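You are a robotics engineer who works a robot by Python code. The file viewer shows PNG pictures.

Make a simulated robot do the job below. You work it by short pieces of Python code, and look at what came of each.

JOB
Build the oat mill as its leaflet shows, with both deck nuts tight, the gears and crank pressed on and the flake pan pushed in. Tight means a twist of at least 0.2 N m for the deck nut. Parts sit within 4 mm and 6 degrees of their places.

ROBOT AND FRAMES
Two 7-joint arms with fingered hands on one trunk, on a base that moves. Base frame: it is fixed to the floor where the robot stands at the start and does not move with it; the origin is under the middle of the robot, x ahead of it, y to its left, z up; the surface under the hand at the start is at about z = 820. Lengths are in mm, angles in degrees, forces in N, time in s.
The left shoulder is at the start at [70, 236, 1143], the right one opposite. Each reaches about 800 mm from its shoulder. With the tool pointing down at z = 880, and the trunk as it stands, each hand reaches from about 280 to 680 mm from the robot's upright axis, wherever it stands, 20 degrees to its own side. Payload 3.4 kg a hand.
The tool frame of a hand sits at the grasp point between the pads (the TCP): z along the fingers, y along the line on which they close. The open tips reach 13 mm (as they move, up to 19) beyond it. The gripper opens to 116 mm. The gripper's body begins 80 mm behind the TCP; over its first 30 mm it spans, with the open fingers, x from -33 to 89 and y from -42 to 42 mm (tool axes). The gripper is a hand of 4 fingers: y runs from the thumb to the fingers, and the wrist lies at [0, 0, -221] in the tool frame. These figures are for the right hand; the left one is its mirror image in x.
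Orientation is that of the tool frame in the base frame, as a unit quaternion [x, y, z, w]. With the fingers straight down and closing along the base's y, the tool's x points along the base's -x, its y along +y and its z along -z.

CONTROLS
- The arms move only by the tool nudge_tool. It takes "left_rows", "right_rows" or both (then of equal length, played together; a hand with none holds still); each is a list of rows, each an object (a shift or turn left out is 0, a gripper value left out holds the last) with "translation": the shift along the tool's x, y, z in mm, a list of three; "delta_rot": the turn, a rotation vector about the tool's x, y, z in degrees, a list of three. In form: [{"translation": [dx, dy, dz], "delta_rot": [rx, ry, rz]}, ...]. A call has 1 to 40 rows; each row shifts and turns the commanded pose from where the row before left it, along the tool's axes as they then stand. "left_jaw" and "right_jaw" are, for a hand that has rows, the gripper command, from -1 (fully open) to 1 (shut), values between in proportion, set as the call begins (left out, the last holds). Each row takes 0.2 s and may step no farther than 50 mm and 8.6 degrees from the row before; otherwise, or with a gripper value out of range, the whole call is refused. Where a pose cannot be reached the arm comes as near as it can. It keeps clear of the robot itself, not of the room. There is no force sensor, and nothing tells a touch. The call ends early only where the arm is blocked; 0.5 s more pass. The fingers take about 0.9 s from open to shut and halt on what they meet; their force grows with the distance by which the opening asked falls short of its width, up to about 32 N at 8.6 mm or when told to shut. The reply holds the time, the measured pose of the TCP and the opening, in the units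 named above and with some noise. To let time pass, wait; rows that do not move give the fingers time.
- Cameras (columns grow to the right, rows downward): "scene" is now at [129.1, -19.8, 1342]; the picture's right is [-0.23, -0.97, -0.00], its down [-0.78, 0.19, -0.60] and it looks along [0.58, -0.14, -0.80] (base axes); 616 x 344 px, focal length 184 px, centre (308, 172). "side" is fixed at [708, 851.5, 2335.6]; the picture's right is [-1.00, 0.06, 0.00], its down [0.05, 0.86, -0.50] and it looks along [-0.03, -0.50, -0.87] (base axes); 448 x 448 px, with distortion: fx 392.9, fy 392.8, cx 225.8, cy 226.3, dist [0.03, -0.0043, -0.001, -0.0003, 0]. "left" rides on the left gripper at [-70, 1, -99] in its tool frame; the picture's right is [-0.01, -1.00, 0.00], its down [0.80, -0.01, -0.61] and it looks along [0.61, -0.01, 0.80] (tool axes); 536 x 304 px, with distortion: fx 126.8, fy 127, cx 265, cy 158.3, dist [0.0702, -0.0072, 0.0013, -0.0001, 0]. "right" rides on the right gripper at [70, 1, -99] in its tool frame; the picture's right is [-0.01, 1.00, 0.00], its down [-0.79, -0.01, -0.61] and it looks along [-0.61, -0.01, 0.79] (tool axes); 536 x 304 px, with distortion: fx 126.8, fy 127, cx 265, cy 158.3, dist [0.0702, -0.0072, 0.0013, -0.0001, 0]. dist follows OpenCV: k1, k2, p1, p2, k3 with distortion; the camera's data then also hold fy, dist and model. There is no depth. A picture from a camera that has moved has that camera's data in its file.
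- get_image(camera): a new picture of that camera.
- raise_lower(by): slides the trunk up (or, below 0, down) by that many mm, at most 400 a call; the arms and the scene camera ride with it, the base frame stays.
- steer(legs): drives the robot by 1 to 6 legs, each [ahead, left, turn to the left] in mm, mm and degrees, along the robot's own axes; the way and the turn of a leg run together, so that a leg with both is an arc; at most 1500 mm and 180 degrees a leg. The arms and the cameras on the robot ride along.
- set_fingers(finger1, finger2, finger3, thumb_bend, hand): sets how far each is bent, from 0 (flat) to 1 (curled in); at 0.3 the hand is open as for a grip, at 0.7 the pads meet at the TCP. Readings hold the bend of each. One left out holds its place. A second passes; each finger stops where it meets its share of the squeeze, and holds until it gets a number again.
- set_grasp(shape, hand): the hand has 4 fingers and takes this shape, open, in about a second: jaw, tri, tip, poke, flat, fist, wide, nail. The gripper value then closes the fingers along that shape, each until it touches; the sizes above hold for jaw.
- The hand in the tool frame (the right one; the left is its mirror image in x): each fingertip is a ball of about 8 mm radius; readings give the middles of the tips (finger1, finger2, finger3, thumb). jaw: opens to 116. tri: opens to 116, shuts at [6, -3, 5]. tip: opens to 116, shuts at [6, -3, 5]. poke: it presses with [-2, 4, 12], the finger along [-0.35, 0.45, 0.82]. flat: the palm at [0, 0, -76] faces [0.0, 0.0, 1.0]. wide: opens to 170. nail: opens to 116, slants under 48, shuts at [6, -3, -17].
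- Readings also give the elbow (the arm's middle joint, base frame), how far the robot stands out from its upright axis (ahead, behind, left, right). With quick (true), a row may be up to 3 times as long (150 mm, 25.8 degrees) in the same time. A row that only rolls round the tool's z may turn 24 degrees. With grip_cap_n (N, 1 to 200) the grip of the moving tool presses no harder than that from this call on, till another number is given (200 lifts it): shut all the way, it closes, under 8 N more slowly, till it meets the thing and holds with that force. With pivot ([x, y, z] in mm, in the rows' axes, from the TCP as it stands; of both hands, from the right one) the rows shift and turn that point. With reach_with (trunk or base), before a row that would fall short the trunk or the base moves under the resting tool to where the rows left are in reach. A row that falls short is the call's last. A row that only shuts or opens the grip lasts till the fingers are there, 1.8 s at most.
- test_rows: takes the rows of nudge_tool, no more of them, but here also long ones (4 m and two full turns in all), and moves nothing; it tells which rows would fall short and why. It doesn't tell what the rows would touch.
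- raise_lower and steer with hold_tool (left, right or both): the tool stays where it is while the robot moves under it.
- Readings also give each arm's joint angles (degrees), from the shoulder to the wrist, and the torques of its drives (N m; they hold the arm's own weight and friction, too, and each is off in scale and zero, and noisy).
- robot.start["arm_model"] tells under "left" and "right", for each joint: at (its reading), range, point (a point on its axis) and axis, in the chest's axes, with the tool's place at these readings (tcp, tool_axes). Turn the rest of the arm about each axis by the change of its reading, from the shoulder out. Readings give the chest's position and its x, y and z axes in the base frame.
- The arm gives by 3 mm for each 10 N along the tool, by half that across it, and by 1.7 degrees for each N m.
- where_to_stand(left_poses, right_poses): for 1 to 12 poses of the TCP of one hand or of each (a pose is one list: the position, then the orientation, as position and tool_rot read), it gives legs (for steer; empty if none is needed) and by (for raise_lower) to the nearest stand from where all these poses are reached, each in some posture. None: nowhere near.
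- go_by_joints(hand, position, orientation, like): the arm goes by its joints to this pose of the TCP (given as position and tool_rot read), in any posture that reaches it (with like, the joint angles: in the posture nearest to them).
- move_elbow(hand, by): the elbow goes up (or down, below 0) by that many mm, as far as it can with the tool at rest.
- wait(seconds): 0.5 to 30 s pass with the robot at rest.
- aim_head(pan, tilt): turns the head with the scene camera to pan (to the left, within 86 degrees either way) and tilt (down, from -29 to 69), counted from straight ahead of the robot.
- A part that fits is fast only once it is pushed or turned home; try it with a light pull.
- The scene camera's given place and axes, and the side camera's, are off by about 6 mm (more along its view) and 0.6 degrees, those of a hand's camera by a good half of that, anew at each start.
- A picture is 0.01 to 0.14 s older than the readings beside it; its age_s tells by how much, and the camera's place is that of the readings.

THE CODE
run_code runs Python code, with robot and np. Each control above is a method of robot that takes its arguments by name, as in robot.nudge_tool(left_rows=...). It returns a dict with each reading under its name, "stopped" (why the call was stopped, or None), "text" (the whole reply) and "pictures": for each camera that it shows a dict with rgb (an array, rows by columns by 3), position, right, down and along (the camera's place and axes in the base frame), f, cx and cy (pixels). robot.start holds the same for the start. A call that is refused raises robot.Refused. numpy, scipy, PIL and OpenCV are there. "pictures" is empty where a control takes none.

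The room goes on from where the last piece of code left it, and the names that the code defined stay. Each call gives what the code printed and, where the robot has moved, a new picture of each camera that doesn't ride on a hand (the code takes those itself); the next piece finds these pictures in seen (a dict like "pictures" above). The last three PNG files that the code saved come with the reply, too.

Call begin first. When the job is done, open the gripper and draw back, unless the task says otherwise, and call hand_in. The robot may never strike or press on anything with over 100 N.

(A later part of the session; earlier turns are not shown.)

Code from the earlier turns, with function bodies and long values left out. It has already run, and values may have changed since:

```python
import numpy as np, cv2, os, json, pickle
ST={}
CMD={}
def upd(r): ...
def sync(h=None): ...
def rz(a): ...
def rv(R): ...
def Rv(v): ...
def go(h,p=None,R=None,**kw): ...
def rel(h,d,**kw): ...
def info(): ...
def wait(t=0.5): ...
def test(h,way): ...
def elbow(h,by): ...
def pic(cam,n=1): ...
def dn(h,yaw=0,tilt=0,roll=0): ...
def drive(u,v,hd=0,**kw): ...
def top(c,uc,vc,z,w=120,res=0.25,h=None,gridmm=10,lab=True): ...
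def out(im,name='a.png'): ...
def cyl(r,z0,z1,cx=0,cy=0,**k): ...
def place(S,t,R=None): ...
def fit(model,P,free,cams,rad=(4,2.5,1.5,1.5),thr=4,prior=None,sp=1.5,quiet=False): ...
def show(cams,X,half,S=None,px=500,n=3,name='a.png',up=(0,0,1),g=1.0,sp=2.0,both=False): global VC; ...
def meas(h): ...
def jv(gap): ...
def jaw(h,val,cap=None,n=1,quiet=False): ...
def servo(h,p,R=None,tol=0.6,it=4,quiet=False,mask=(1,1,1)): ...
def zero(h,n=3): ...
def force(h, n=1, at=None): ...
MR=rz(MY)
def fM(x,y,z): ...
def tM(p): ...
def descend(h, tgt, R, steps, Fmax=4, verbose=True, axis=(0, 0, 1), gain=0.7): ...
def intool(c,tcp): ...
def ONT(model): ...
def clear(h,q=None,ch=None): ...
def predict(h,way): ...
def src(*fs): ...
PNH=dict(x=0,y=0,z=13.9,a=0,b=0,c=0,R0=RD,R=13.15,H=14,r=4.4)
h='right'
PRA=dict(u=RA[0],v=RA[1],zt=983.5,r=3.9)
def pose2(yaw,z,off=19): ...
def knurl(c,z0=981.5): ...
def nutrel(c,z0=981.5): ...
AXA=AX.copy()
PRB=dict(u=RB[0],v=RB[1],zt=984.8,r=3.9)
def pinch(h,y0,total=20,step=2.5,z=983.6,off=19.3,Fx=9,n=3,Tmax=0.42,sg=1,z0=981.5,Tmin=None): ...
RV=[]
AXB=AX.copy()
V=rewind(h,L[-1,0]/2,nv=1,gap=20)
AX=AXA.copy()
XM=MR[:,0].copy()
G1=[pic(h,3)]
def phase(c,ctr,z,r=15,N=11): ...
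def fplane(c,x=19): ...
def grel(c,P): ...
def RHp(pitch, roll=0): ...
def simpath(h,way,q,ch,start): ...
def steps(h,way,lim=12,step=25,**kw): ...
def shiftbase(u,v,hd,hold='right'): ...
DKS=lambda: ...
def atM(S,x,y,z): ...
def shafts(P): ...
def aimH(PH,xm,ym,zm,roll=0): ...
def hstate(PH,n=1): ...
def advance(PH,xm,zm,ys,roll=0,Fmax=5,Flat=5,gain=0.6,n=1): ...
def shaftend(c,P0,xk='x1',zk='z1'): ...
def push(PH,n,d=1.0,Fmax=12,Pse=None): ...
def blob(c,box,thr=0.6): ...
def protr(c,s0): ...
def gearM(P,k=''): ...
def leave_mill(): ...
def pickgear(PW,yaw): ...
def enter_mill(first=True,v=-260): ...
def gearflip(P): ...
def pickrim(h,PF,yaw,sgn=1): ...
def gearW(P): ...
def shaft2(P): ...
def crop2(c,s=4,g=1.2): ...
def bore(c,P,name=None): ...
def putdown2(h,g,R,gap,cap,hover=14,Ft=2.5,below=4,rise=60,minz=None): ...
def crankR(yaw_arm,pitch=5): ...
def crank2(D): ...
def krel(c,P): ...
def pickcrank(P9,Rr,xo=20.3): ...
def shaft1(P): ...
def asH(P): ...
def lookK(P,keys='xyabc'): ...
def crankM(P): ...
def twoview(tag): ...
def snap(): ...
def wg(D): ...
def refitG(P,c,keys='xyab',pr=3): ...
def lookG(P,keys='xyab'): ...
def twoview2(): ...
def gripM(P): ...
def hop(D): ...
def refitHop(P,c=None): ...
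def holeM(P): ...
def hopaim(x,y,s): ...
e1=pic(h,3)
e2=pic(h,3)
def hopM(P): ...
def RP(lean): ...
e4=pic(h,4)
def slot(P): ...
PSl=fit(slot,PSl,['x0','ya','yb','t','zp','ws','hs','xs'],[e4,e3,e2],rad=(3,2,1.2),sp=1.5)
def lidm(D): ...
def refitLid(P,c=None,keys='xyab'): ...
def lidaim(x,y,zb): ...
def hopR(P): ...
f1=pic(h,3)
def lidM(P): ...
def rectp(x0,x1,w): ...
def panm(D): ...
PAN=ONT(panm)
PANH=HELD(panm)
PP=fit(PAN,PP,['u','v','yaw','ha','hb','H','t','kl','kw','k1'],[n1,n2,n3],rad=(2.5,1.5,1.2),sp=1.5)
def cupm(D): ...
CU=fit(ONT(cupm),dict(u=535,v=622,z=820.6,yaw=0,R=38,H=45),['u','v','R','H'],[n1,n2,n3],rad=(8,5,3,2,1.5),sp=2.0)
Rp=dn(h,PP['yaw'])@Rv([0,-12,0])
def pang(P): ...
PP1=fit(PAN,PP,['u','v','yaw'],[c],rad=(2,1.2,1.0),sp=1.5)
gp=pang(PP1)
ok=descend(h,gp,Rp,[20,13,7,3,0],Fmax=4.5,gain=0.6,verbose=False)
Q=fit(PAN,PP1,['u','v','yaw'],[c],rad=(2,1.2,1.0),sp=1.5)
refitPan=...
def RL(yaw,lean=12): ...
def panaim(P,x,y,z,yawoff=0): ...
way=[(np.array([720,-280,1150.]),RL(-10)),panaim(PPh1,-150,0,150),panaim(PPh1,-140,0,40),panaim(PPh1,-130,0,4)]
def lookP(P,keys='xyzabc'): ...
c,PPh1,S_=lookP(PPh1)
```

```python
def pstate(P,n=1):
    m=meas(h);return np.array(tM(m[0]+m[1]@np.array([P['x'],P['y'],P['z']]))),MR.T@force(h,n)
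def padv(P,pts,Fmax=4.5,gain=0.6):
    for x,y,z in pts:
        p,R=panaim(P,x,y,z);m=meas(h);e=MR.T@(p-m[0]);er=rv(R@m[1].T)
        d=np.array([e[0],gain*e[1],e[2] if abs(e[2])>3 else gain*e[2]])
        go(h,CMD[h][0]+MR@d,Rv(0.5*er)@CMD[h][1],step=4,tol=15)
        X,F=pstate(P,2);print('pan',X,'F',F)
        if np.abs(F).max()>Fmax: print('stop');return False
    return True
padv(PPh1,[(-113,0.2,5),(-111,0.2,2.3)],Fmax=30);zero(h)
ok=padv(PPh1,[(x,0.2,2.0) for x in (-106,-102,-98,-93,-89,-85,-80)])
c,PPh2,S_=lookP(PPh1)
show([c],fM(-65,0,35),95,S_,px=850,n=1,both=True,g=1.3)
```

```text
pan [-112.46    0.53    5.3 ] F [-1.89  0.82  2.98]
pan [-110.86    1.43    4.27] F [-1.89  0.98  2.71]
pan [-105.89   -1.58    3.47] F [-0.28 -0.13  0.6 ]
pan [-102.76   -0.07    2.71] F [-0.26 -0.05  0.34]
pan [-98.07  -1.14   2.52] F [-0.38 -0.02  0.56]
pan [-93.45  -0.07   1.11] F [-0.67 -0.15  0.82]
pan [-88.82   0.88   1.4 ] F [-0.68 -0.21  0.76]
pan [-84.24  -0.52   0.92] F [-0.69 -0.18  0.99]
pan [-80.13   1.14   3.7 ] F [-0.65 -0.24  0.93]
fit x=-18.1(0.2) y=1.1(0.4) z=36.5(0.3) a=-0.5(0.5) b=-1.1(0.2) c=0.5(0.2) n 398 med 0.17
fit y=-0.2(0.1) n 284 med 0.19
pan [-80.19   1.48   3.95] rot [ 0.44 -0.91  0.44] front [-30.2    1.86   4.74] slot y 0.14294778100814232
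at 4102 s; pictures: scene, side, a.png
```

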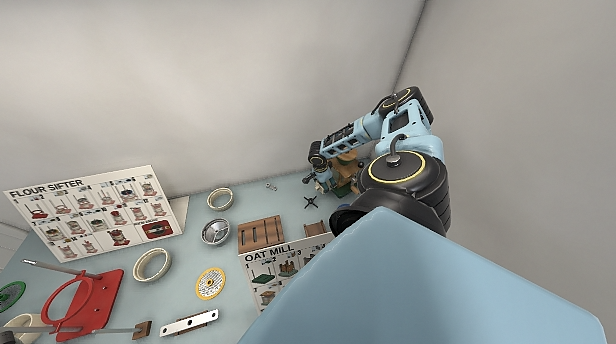

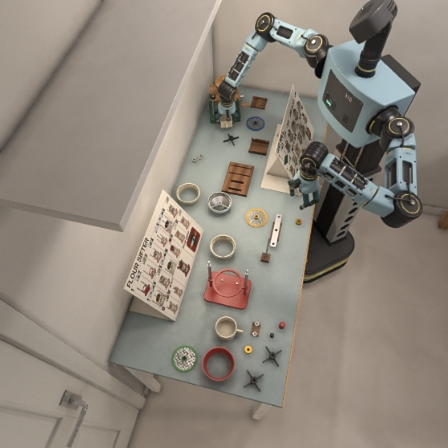

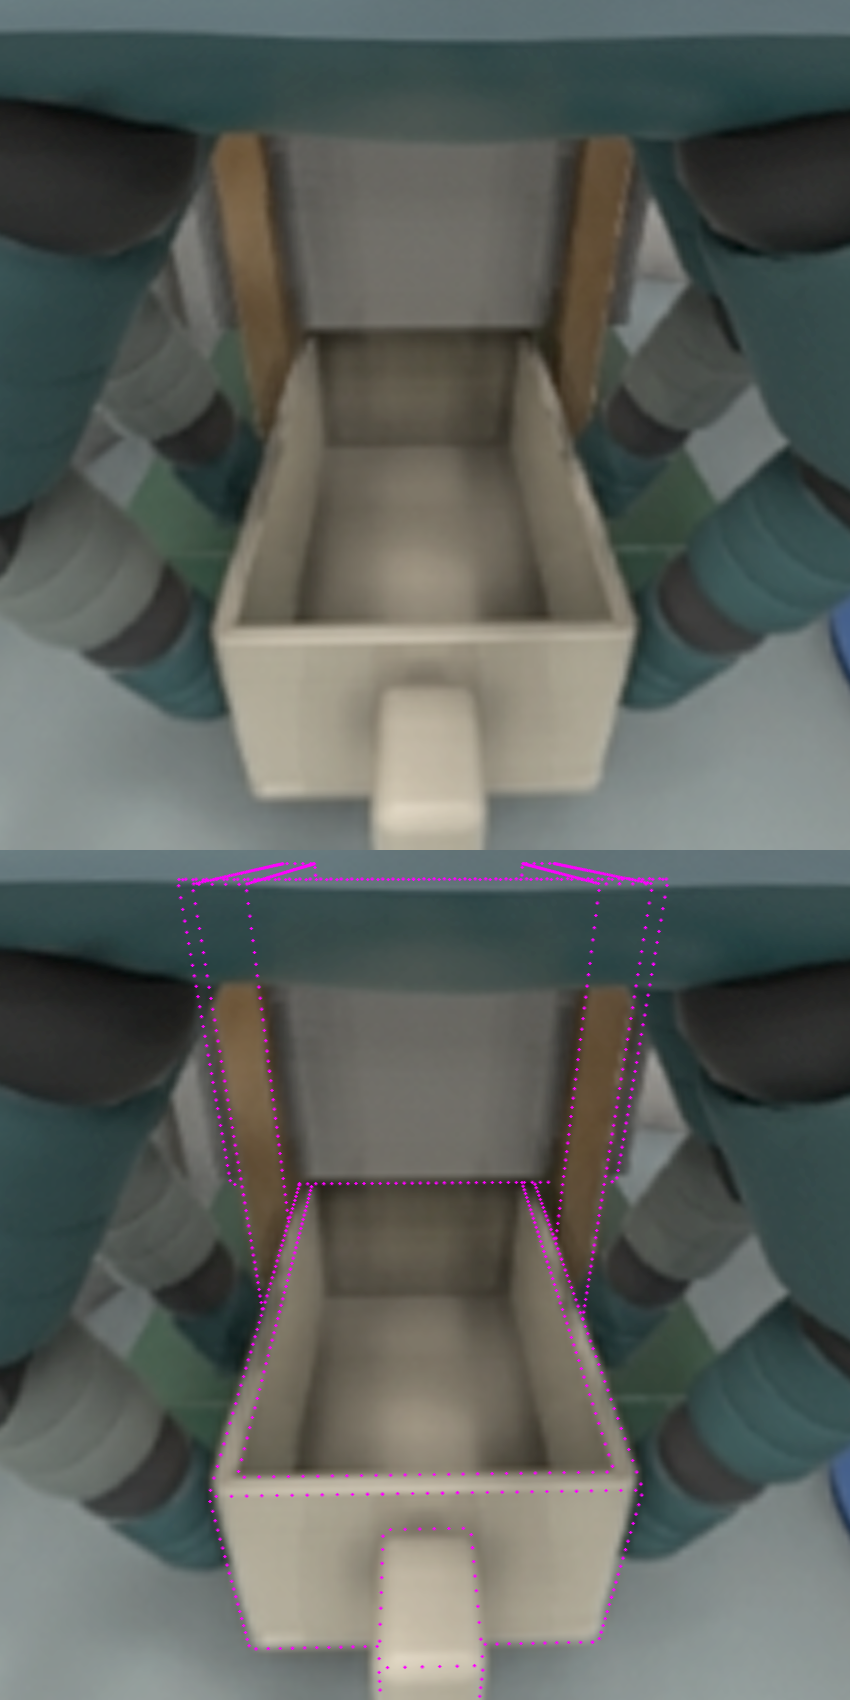

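```python
zero(h)
ok=padv(PPh2,[(x,0.2,1.8) for x in (-75,-70,-66,-63,-60.5)],Fmax=4.5,gain=0.5)
for i in range(5):
    X,F=pstate(PPh2,2)
    if F[2]>2.0 or X[2]<-0.6: break
    rel(h,(0,0,-1.0),step=2,tol=15)
print(pstate(PPh2,2))
jaw(h,jv(70),cap=16,n=3);wait(0.8)
c=pic(h,3)
def panM(Q): return place(panm(PP),np.array(fM(Q['x'],Q['y'],Q['z'])),MR@Rv([0,Q['t'],Q['w']]))
QP=fit(panM,dict(x=-60.5,y=0,z=0,w=0,t=0),['x','y','w','t'],[c],rad=(2.5,1.5,1.2),sp=1.5)
show([c],fM(-65,0,30),90,panM(QP),px=800,n=1,both=True,g=1.3)
```

```text
pan [-74.88   0.12   1.52] F [-0.04 -0.13  0.34]
pan [-71.06   0.56   1.64] F [-0.43 -0.02  0.37]
pan [-67.02   0.79   1.37] F [-0.36  0.12  0.62]
pan [-61.17   1.81   1.54] F [-0.29 -0.35  0.87]
pan [-61.47   0.41   1.34] F [-0.4   0.    0.56]
(array([-61.84,   0.9 ,   1.41]), array([-0.64,  0.29,  1.26]))
right jaw -0.21 gap 69.9 tips [[18.2, 42.9, 5.5], [-19.1, 43.5, 5.4], [-19.0, -43.1, 3.6], [19.1, -43.3, 3.2]]
fit x=-61.2(0.4) y=0.9(0.2) w=0.3(0.3) t=1.6(0.3) n 313 med 0.28
at 4114 s; pictures: scene, side, a.png
```

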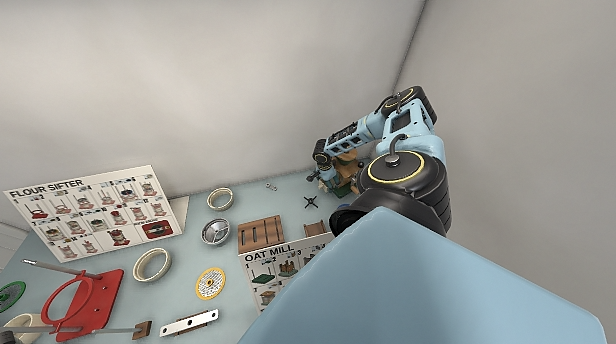

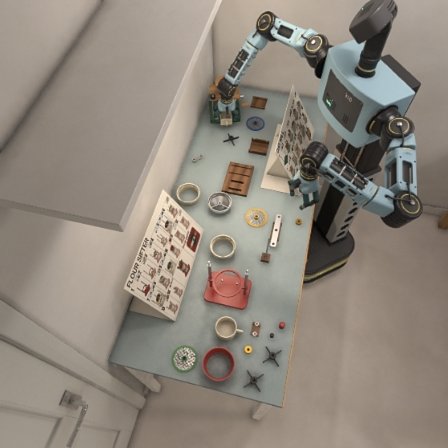

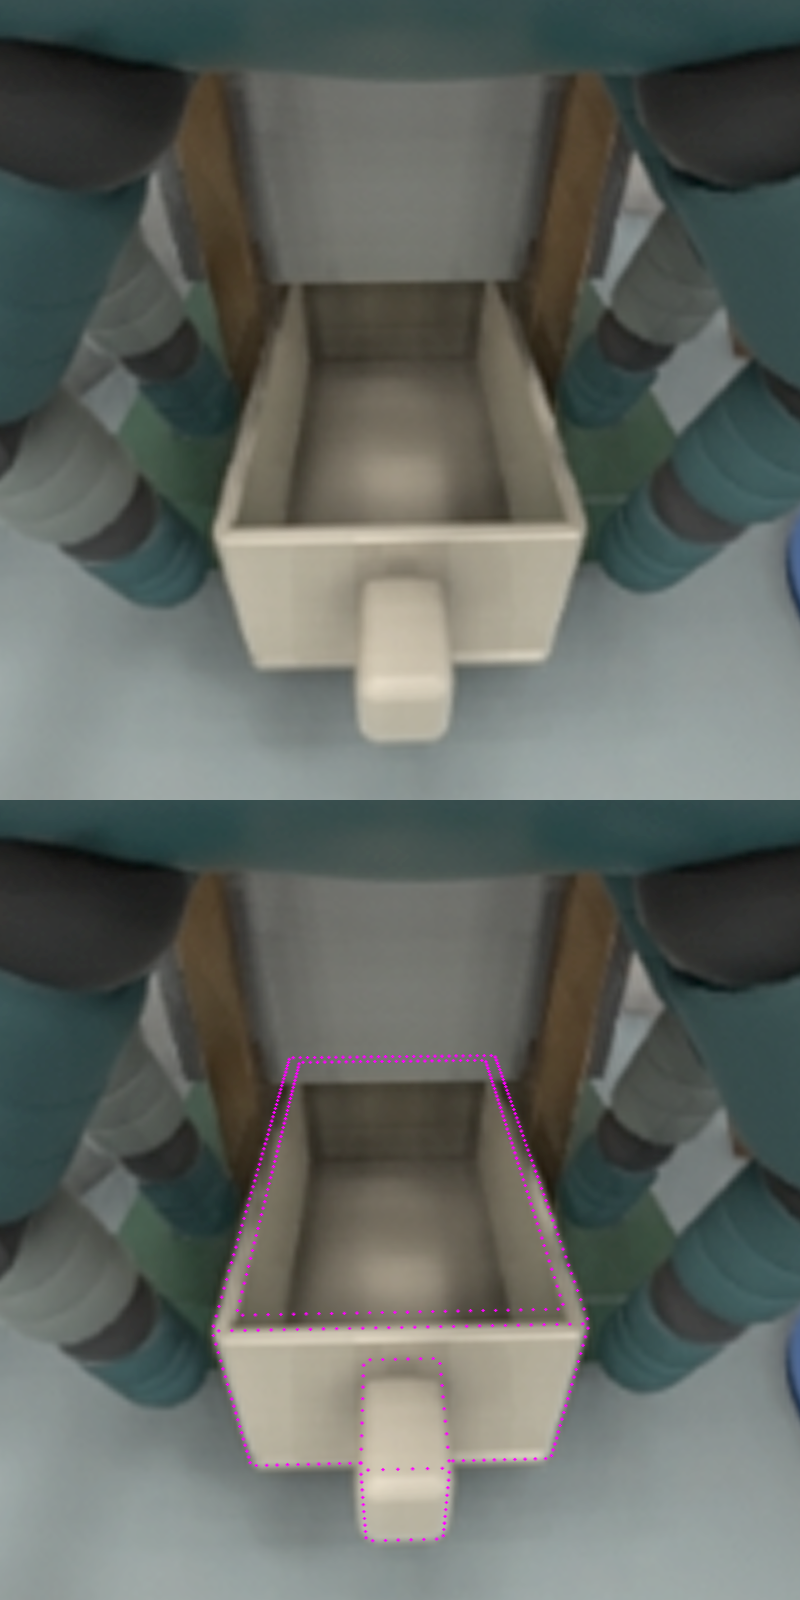

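```python
rel(h,-XM*25+np.array([0,0,2]),step=6,tol=15);rel(h,-XM*55+np.array([0,0,8]),step=10,tol=15)
c=pic(h,3)
QP=fit(panM,dict(QP,t=0),['x','y','w'],[c],rad=(2.5,1.5,1.2),sp=1.5);print(tM(meas(h)[0]))
SPm=ONT(lambda D:[cyl(D['r'],D['z0'],D['H'])])
show([c,e4],(728,-328,832),55,None,px=600,n=2,g=1.3,name='b.png')
show([c],fM(-100,0,20),100,panM(QP),px=700,n=1,g=1.3)
```

```text
fit x=-60.4(0.4) y=-0.3(0.3) w=0.3(0.4) n 470 med 0.31
[-165.4    -1.05   42.06]
at 4117 s; pictures: scene, side, b.png, a.png
```

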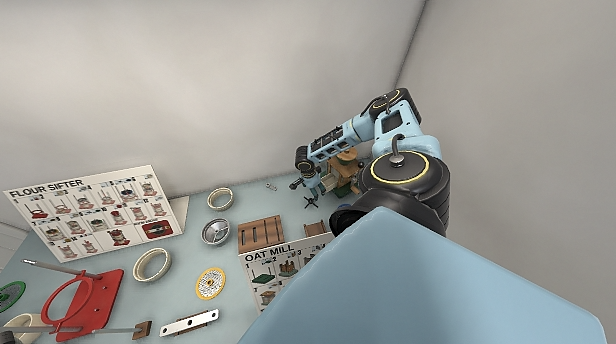

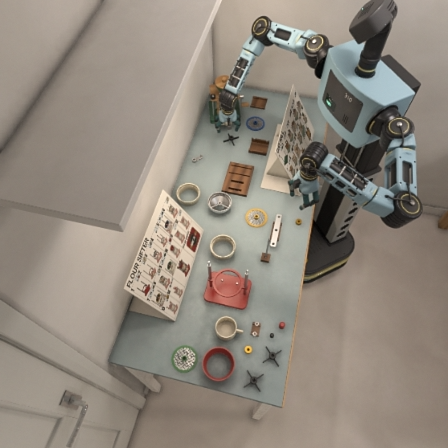

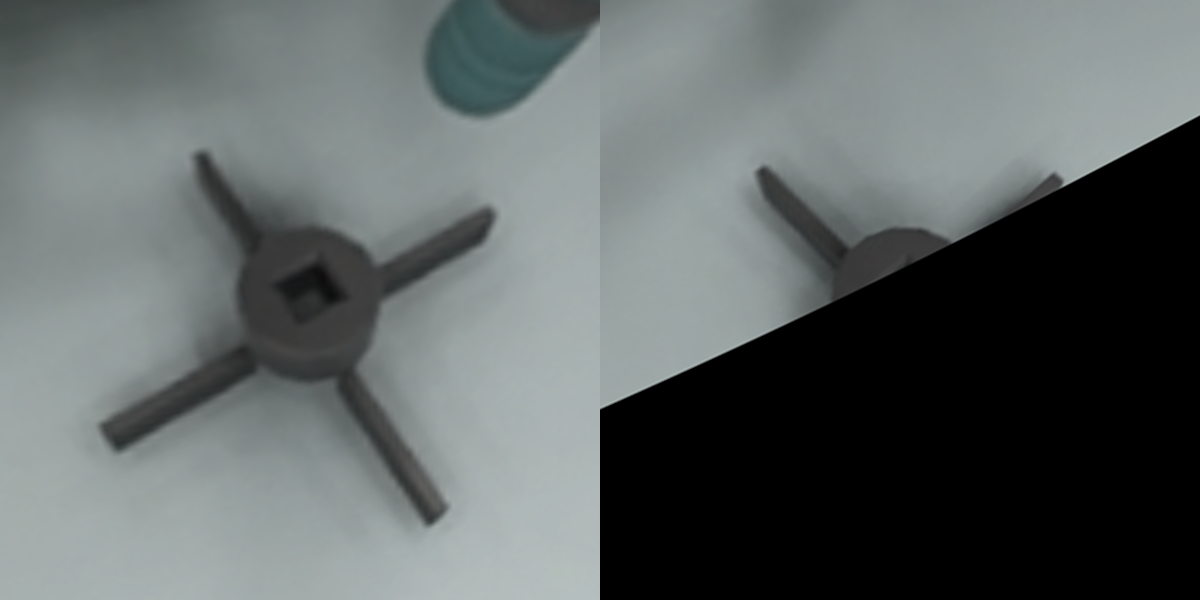

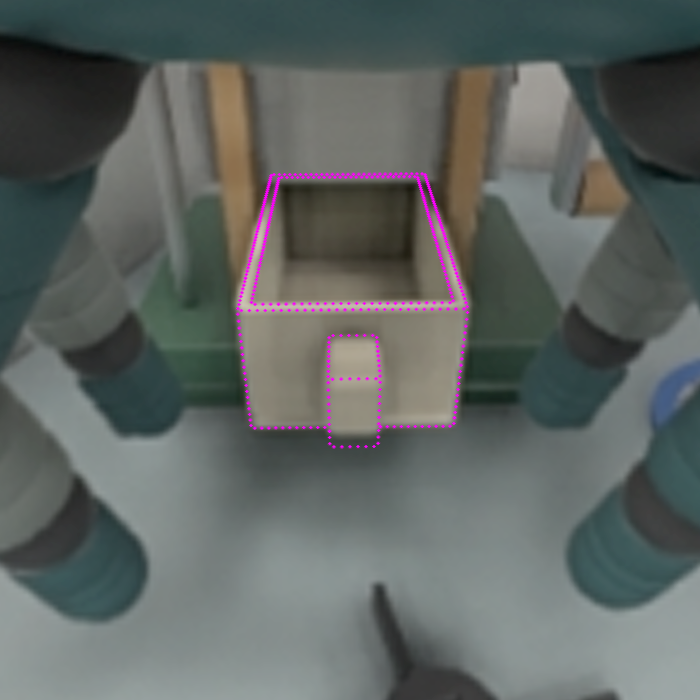

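```python
jaw(h,1,cap=200)
Rq=RP(16);PBf=np.array([-19,0,4.4])
def baim(x,y,z): return np.array(fM(x,y,z))-Rq@PBf
def bstate(n=1):
    m=meas(h);return np.array(tM(m[0]+m[1]@PBf)),MR.T@force(h,n)
def badv(xs,y=0.1,z=21.5,Fmax=4,gain=0.5,quiet=False):
    for x in xs:
        m=meas(h);e=MR.T@(baim(x,y,z)-m[0]);er=rv(Rq@m[1].T)
        go(h,CMD[h][0]+MR@np.array([e[0],gain*e[1],gain*e[2]]),Rv(0.5*er)@CMD[h][1],step=4,tol=15)
        X,F=bstate(2);print('ball',X,'F',F,'cmd %.1f'%((CMD[h][0]-meas(h)[0])@XM))
        if np.abs(F).max()>Fmax: print('stop');return False
    return True
servo(h,baim(-147,0,21.5),Rq,tol=0.8);zero(h)
ok=badv([-141,-136,-130,-122,-114,-106,-98])
c=pic(h,3);QP=fit(panM,dict(QP,x=-98+7.5+69),['x','y','w'],[c],rad=(3,2,1.2),sp=1.5)
show([c],fM(-75,0,25),85,panM(QP),px=750,n=1,g=1.3,both=True)
```

```text
right jaw 1 gap 0.0 tips [[19.3, 5.2, 5.0], [-19.1, 5.4, 3.7], [-18.8, -5.0, 4.1], [19.0, -4.4, 4.2]]
servo right [ 749.72 -340.53  869.59] e [ 0.67 -1.18  0.9 ] [-0.24 -0.06  0.14] n 4
ball [-142.39   -0.45   21.88] F [-0.2   0.21  0.36] cmd -0.9
ball [-134.6     0.45   21.99] F [-0.52  0.09 -0.14] cmd -2.3
ball [-129.52   -0.46   21.89] F [-0.59 -0.11  0.77] cmd -2.7
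ball [-121.28    0.99   20.59] F [-0.67  0.13  0.25] cmd -3.6
ball [-115.26    1.26   20.3 ] F [-0.86 -0.29  1.72] cmd -2.3
ball [-105.57   -0.43   21.28] F [-1.09 -0.01  0.56] cmd -3.2
ball [-99.51   0.19  21.95] F [-1.17 -0.16  1.41] cmd -1.7
fit x=-21.9(0.6) y=-0.4(0.5) w=-0.4(0.7) n 241 med 0.14
at 4134 s; pictures: scene, side, a.png
```

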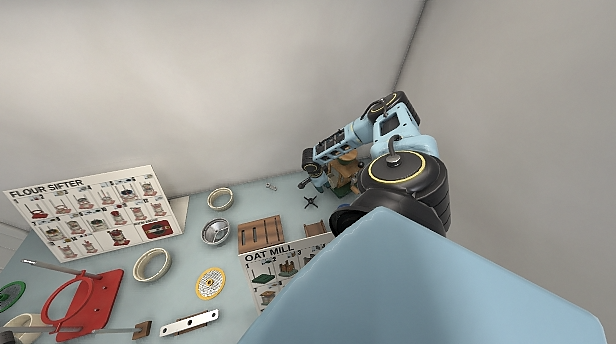

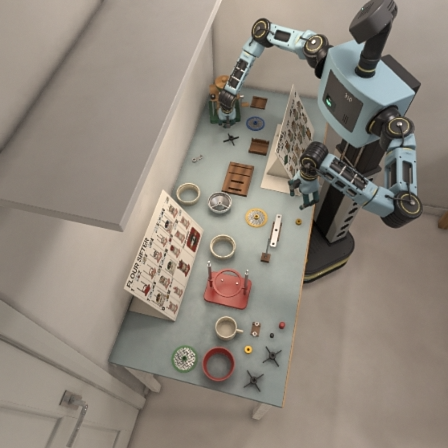

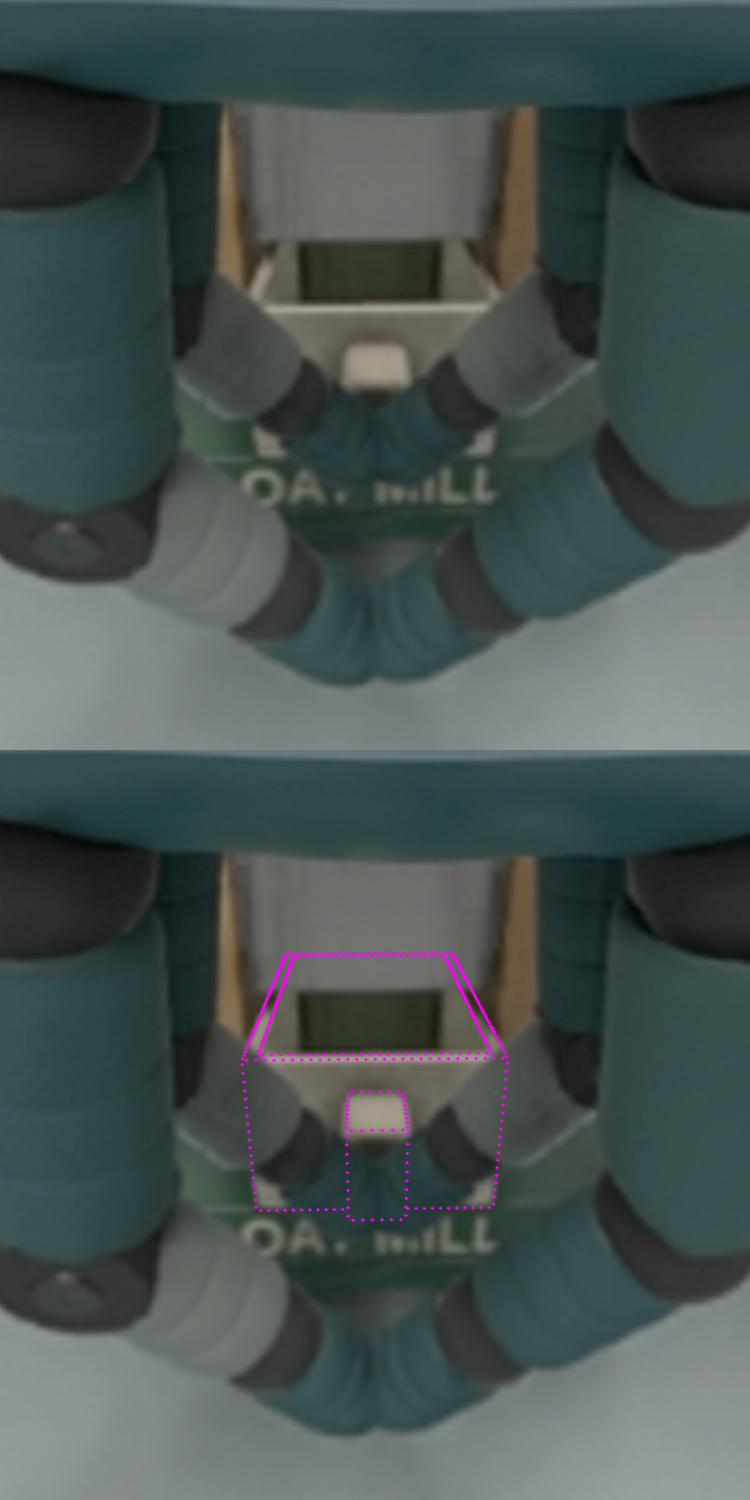

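```python
zero(h)
ok=badv([-92,-86,-82,-79.5,-77.5,-76],Fmax=4)
for i in range(10):
    X,F=bstate(2)
    if -F[0]>7: break
    rel(h,XM*1.0,step=2,tol=15);X,F=bstate(2);print('ball',X,'F',F,'cmd %.1f'%((CMD[h][0]-meas(h)[0])@XM))
c=pic(h,3);QP=fit(panM,dict(QP,x=X[0]+77),['x','y','w'],[c],rad=(3,2,1.2),sp=1.5)
show([c],fM(-60,0,25),85,panM(QP),px=750,n=1,g=1.3,both=True)
```

```text
ball [-90.75  -0.85  22.33] F [-0.21  0.2  -0.16] cmd -2.9
ball [-86.4    0.22  21.03] F [-0.31 -0.   -0.41] cmd -2.7
ball [-82.21   1.08  21.2 ] F [-0.44 -0.06  0.1 ] cmd -2.6
ball [-79.67  -0.51  21.81] F [-0.5   0.    0.66] cmd -2.5
ball [-76.81  -0.03  21.25] F [-0.68 -0.04  0.87] cmd -3.2
ball [-76.75   1.16  21.3 ] F [-0.93  0.01 -0.4 ] cmd -2.6
ball [-76.48   1.16  21.39] F [-1.06  0.04 -0.29] cmd -2.0
ball [-75.89   1.09  22.58] F [-2.27 -0.43 -0.29] cmd -1.9
ball [-75.07   1.07  23.02] F [-4.08 -0.59 -0.45] cmd -1.8
ball [-74.35   2.09  22.75] F [-4.34 -0.78  0.53] cmd -0.9
ball [-74.32   2.1   22.66] F [-6.87 -1.27  0.53] cmd 0.0
ball [-74.2    1.82  22.63] F [-9.13 -1.82  1.12] cmd 1.1
fit x=8.5(0.8) y=1.4(1.6) w=1.2(1.9) n 132 med 0.33
at 4151 s; pictures: scene, side, a.png
```

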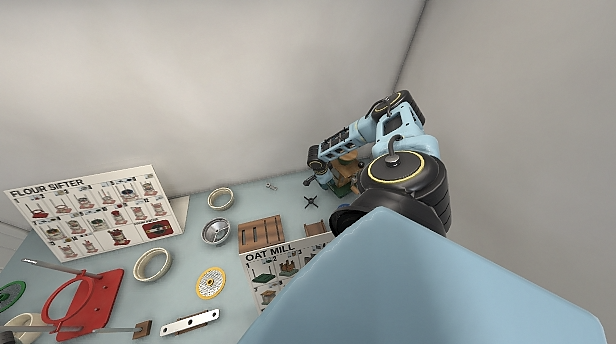

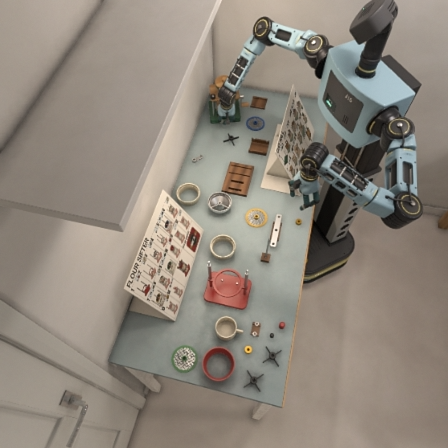

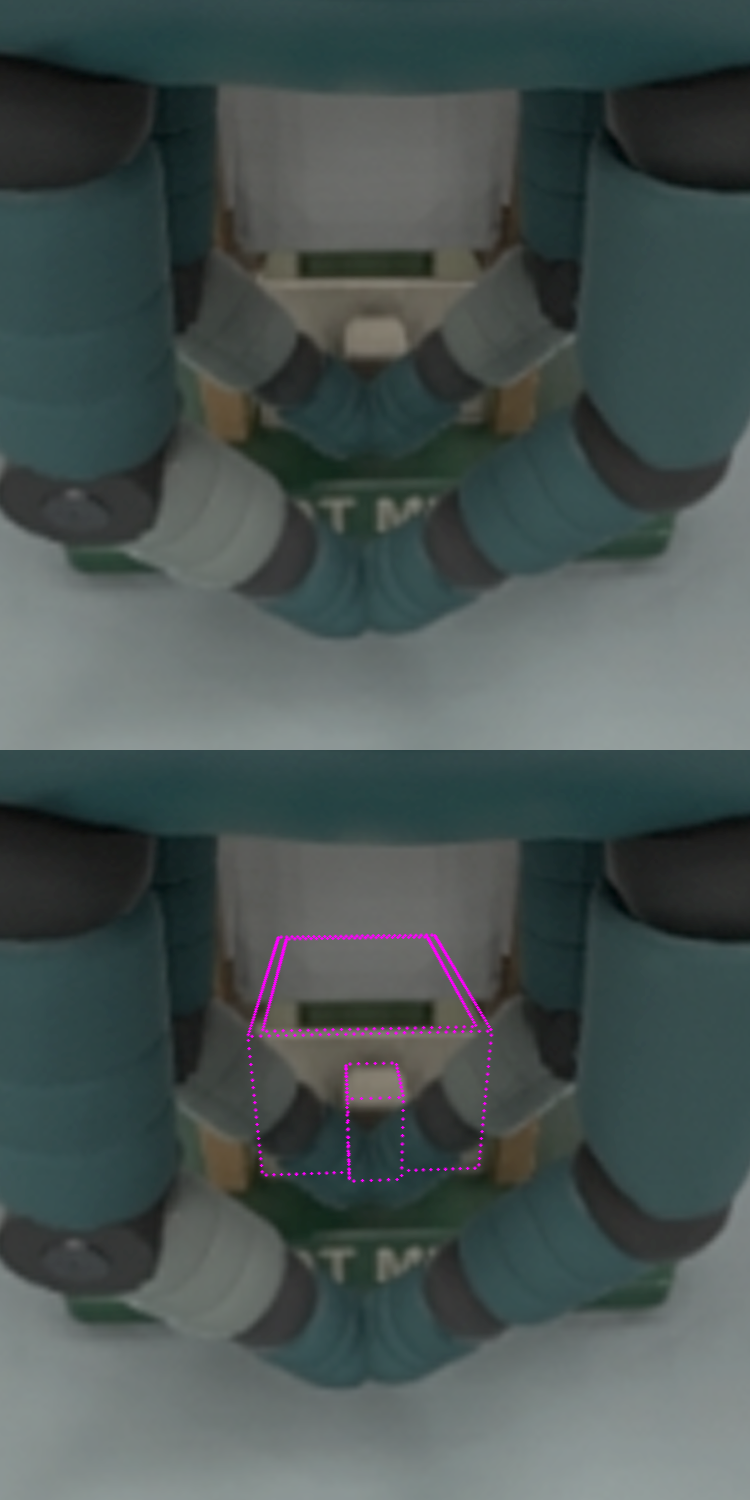

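```python
rel(h,-XM*8,step=4,tol=15);rel(h,-XM*30+np.array([0,0,8]),step=8,tol=15)
steps(h,[(np.array(fM(-135,0,50)),RP(25))],lim=12,step=12,jaw=-1)
k1=pic(h,4)
steps(h,[(np.array(fM(-135,-25,55)),dn(h,-45)@Rv([0,-25,0]))],lim=12,step=12)
k2=pic(h,4)
steps(h,[(np.array(fM(-140,15,55)),dn(h,-95)@Rv([0,-25,0]))],lim=12,step=12)
k3=pic(h,4)
def allM(Q): return panM(Q)+place(place(slot(PSl),-np.array(fM(0,0,0)),np.eye(3)),np.array(fM(Q['sx'],Q['sy'],0)),np.eye(3))
PP['k0']=12.5
QP=fit(allM,dict(x=2,y=0.5,z=0,w=0,t=0,sx=0,sy=0),['x','y','w','sx','sy'],[k1,k2,k3],rad=(2.5,1.5,1.2),sp=1.5)
show([k1,k2,k3],fM(-50,0,30),62,allM(QP),px=620,n=3,g=1.4,both=True)
```

```text
[64.3, 72.4, -108.9, 96.2, 58.3, -69.1, 61.0] {'up': 196, 'el': 202, 'fore': 192, 'hand': 207, 'cam': 257, 'wall': 170} el [ 633. -482. 1308.]
[62.3, 81.5, -111.9, 110.2, 40.7, -63.4, 48.1] {'up': 202, 'el': 204, 'fore': 149, 'hand': 149, 'cam': 196, 'wall': 134} el [ 610. -521. 1322.]
[66.2, 67.1, -106.7, 84.6, 72.2, -74.3, 71.5] {'up': 190, 'el': 201, 'fore': 215, 'hand': 255, 'cam': 310, 'wall': 195} el [ 643. -460. 1302.]
fit x=4.3(0.4) y=-0.3(0.7) w=0.9(0.7) sx=0.8(0.3) sy=-0.5(0.1) n 2699 med 0.27
at 4158 s; pictures: scene, side, a.png
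```

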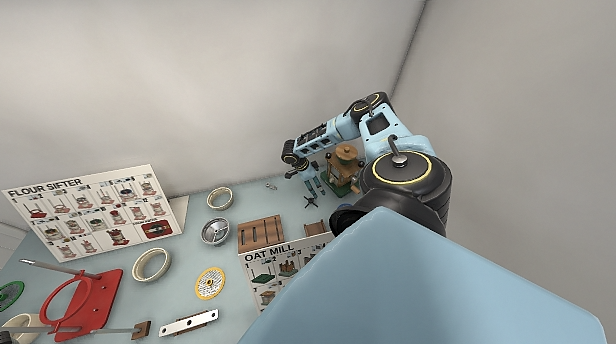

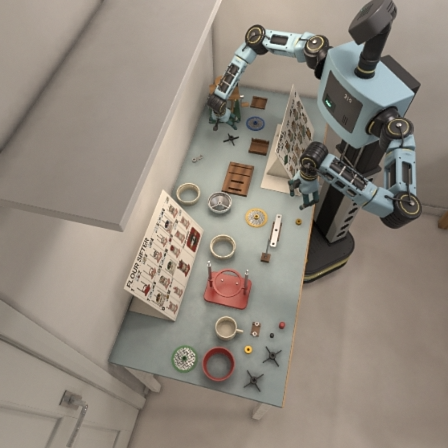

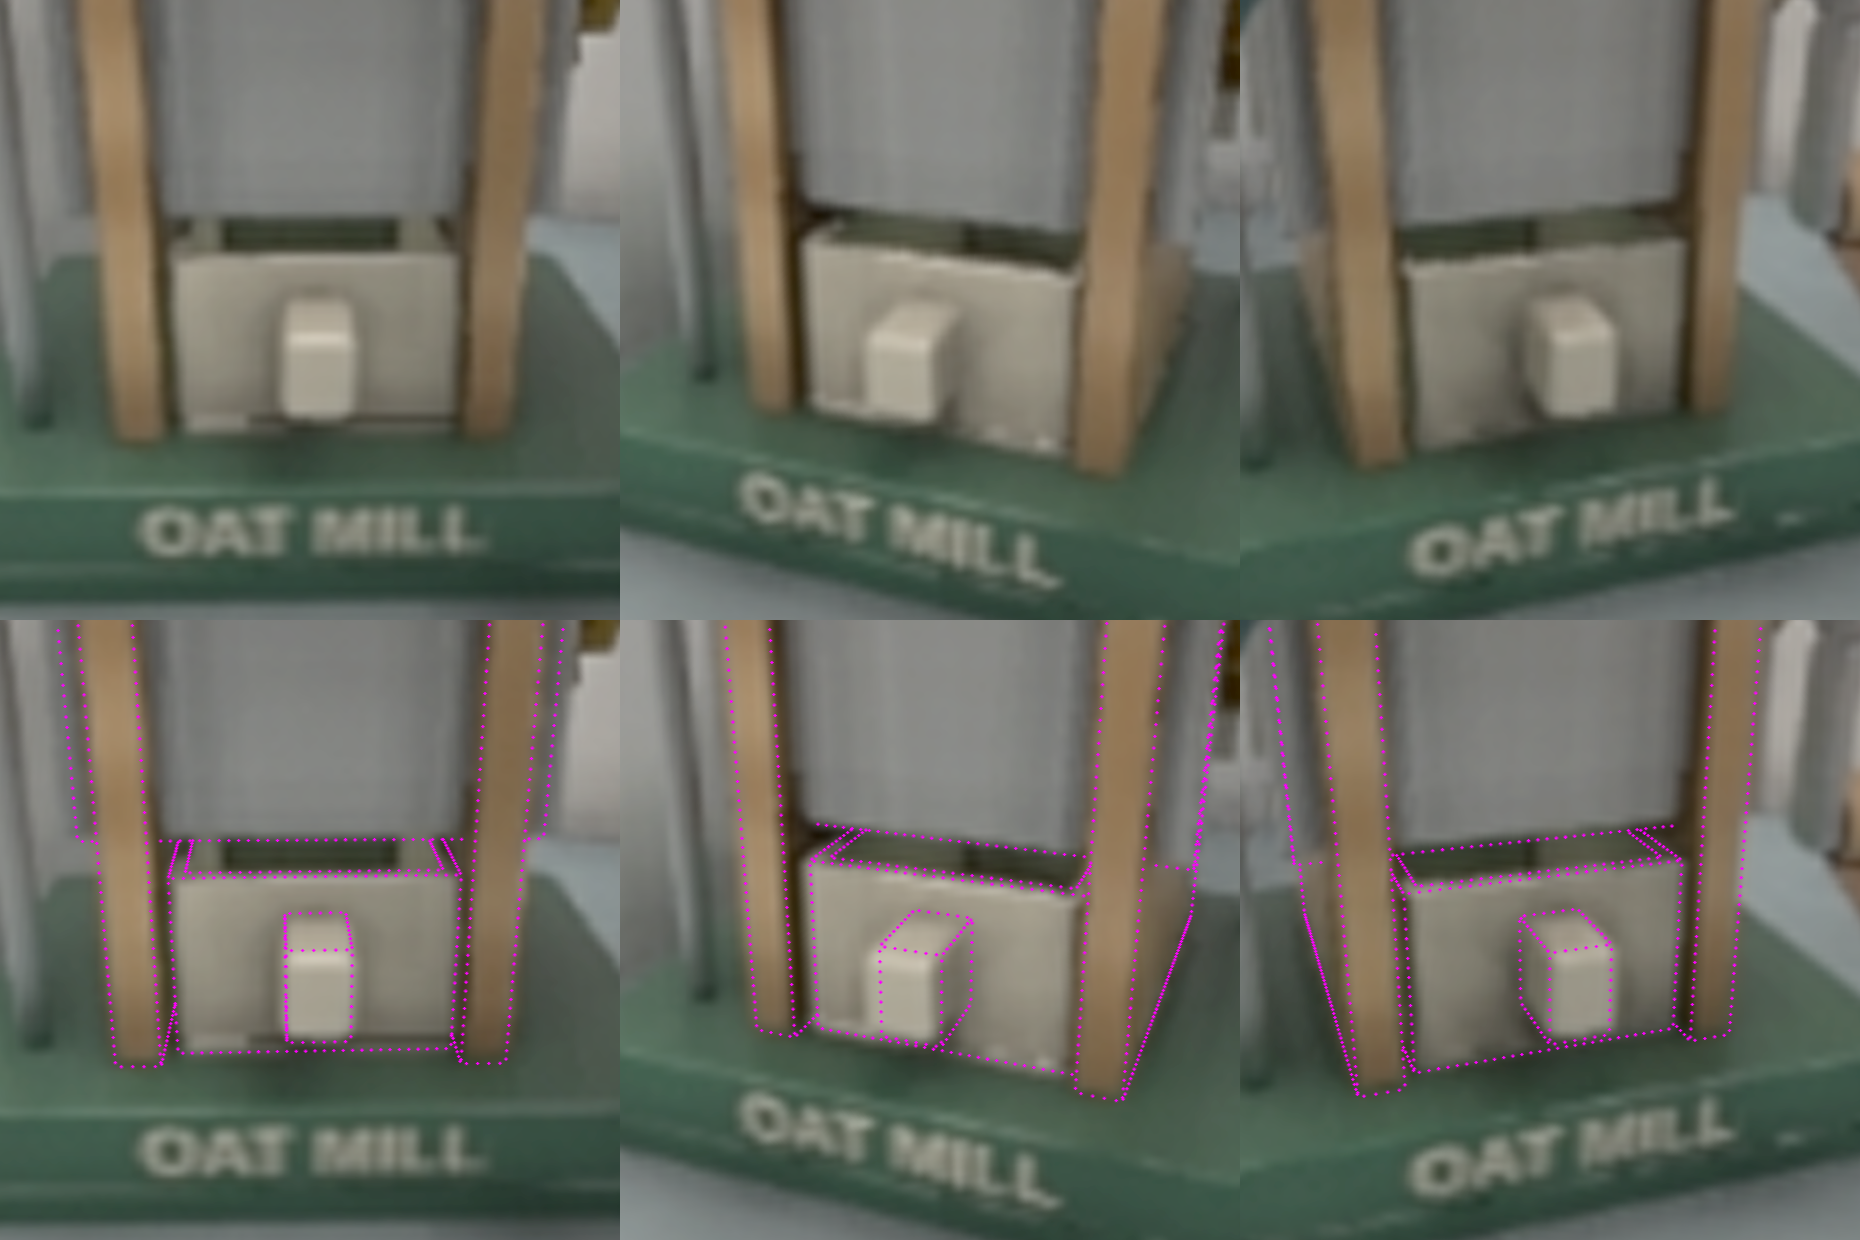

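```python
print([k for k in k1.keys()])
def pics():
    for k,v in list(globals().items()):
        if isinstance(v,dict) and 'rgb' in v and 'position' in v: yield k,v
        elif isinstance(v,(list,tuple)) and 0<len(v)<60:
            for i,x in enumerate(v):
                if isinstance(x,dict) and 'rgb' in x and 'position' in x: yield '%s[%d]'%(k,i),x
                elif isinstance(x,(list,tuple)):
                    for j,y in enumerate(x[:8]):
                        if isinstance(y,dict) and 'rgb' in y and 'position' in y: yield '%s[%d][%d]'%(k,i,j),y
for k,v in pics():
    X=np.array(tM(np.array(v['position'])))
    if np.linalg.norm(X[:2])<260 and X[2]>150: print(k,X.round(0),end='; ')
print();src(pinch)
```

```text
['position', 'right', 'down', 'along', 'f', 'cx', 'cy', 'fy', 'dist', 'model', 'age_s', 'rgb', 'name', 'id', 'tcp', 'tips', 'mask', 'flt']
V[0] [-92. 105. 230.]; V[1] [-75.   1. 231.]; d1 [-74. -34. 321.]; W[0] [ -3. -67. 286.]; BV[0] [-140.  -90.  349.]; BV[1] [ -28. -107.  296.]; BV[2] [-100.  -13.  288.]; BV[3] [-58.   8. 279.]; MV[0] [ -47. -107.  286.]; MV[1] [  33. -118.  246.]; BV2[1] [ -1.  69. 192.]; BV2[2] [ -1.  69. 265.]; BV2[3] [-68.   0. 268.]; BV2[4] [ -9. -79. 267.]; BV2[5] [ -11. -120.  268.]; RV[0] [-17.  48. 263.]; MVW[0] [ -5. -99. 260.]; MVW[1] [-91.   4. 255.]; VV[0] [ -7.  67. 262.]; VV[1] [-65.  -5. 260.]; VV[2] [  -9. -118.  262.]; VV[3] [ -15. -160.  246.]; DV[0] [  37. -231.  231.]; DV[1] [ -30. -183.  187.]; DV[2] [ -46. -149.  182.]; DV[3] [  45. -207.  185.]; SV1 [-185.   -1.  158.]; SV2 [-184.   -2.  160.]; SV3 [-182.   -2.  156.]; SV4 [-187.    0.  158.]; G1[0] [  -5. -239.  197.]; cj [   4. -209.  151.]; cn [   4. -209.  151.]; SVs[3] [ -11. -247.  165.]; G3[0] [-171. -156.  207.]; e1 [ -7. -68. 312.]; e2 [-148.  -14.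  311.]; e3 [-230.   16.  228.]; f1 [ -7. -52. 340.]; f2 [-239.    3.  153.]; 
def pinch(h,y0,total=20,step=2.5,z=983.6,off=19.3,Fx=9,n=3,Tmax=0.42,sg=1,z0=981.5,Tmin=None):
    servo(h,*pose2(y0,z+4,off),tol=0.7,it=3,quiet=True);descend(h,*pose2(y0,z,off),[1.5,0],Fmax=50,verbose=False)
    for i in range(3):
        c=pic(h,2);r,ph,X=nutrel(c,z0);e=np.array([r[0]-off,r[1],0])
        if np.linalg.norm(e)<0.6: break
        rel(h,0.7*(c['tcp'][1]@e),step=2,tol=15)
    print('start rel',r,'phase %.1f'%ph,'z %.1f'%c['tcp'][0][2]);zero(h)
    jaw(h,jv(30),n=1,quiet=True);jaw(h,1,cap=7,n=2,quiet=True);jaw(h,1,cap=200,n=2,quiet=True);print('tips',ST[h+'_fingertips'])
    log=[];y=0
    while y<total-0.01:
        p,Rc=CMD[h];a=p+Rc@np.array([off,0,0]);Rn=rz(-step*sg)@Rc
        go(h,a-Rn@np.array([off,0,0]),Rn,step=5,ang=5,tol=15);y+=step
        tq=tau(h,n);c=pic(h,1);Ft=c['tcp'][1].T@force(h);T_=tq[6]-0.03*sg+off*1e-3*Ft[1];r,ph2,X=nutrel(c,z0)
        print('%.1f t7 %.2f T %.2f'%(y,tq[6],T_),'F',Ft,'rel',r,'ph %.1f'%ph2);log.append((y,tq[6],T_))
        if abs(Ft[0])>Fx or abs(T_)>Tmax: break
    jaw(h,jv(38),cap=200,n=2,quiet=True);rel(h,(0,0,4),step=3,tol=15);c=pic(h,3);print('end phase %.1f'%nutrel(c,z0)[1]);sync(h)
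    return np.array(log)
at 4158 s; pictures: none, as the robot has not moved
```

```python
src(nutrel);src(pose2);print(PRA,PRB,PNH,AX,AXA,AXB)
L=[]
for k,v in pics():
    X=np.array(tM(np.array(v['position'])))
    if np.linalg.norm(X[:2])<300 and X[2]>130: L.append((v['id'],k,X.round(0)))
for l in sorted(L,key=lambda l:l[0])[-40:]: print(l)
```

```text
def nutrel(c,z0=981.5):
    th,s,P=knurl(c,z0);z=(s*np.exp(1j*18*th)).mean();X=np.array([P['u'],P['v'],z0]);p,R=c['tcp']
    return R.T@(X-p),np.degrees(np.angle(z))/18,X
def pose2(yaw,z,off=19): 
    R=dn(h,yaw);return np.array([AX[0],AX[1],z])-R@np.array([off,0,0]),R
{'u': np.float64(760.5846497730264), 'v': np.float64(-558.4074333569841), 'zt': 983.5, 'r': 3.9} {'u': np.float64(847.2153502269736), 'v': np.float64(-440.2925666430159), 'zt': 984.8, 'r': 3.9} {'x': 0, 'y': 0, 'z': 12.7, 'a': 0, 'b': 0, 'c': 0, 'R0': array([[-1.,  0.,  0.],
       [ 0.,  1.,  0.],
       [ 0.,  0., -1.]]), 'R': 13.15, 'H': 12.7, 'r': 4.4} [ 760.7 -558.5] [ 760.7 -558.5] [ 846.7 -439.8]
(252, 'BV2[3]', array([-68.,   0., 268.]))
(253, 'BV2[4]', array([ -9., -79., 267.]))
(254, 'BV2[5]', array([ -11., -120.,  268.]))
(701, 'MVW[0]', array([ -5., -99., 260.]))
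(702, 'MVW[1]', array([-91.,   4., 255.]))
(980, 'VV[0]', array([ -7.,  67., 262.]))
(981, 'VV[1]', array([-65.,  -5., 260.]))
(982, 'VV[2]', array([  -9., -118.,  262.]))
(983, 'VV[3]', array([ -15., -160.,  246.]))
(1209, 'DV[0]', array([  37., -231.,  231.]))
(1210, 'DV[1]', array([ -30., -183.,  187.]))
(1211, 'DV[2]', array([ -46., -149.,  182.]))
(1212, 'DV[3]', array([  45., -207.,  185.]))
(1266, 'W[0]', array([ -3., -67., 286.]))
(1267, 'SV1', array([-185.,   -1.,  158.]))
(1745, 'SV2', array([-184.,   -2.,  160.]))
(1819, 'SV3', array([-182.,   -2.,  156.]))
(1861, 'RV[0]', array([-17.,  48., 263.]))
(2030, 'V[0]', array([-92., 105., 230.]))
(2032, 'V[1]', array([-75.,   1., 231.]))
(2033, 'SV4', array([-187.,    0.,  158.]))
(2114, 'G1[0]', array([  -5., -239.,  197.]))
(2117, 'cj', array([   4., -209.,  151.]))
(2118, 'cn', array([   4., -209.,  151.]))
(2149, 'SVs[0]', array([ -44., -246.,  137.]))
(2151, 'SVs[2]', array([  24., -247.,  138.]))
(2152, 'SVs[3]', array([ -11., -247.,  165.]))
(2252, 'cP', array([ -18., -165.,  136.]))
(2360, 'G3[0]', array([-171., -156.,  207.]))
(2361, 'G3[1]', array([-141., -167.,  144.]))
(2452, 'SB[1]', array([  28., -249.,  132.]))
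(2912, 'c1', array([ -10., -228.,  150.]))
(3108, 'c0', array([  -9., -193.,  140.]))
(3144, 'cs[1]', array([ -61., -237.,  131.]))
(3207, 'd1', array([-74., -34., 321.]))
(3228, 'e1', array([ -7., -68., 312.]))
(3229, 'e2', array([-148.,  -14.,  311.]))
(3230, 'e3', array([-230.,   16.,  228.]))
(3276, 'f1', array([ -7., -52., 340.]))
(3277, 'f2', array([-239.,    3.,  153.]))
at 4158 s; pictures: none, as the robot has not moved
```

```python
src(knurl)
ims=[]
for nm,ax,cl in (('A',AXA,[('V1',V[1]),('G1',G1[0]),('e1',e1),('f1',f1)]),('B',AXB,[('V0',V[0]),('V1',V[1]),('RV',RV[0]),('e2',e2)])):
    AX=ax;row=[]
    for n,c in cl:
        try:
            th,s,P=knurl(c,981.5);z=(s*np.exp(1j*18*th)).mean();print(nm,n,c['id'],'ph %.1f amp %.3f'%(np.degrees(np.angle(z))/18,abs(z)),round(P['u'],1),round(P['v'],1))
        except Exception as e: print(nm,n,'err',e)
        im=top(c,ax[0],ax[1],981.5,w=44,res=0.1,lab=False,gridmm=1000);im=np.array(im.convert('RGB')) if hasattr(im,'convert') else im
        row.append(np.clip(im.astype(float)*1.6,0,255).astype(np.uint8))
    ims.append(np.hstack(row))
AX=AXA
out(np.vstack(ims),'a.png')
```

```text
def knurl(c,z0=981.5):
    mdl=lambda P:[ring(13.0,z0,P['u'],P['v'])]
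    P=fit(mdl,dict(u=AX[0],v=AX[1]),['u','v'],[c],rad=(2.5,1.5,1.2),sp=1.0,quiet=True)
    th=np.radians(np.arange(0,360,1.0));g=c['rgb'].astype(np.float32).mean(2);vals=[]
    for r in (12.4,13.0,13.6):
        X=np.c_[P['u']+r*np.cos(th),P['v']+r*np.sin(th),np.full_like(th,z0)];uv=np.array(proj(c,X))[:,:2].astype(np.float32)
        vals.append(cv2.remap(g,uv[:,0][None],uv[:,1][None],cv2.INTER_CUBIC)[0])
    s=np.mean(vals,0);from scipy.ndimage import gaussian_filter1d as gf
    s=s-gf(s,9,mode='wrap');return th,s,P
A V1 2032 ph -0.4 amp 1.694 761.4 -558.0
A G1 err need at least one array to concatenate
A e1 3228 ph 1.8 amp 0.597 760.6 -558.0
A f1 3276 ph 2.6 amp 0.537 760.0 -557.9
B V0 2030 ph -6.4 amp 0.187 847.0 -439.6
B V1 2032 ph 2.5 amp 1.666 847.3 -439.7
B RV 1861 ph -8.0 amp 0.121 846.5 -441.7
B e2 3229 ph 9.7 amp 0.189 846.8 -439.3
at 4158 s; pictures: a.png
```

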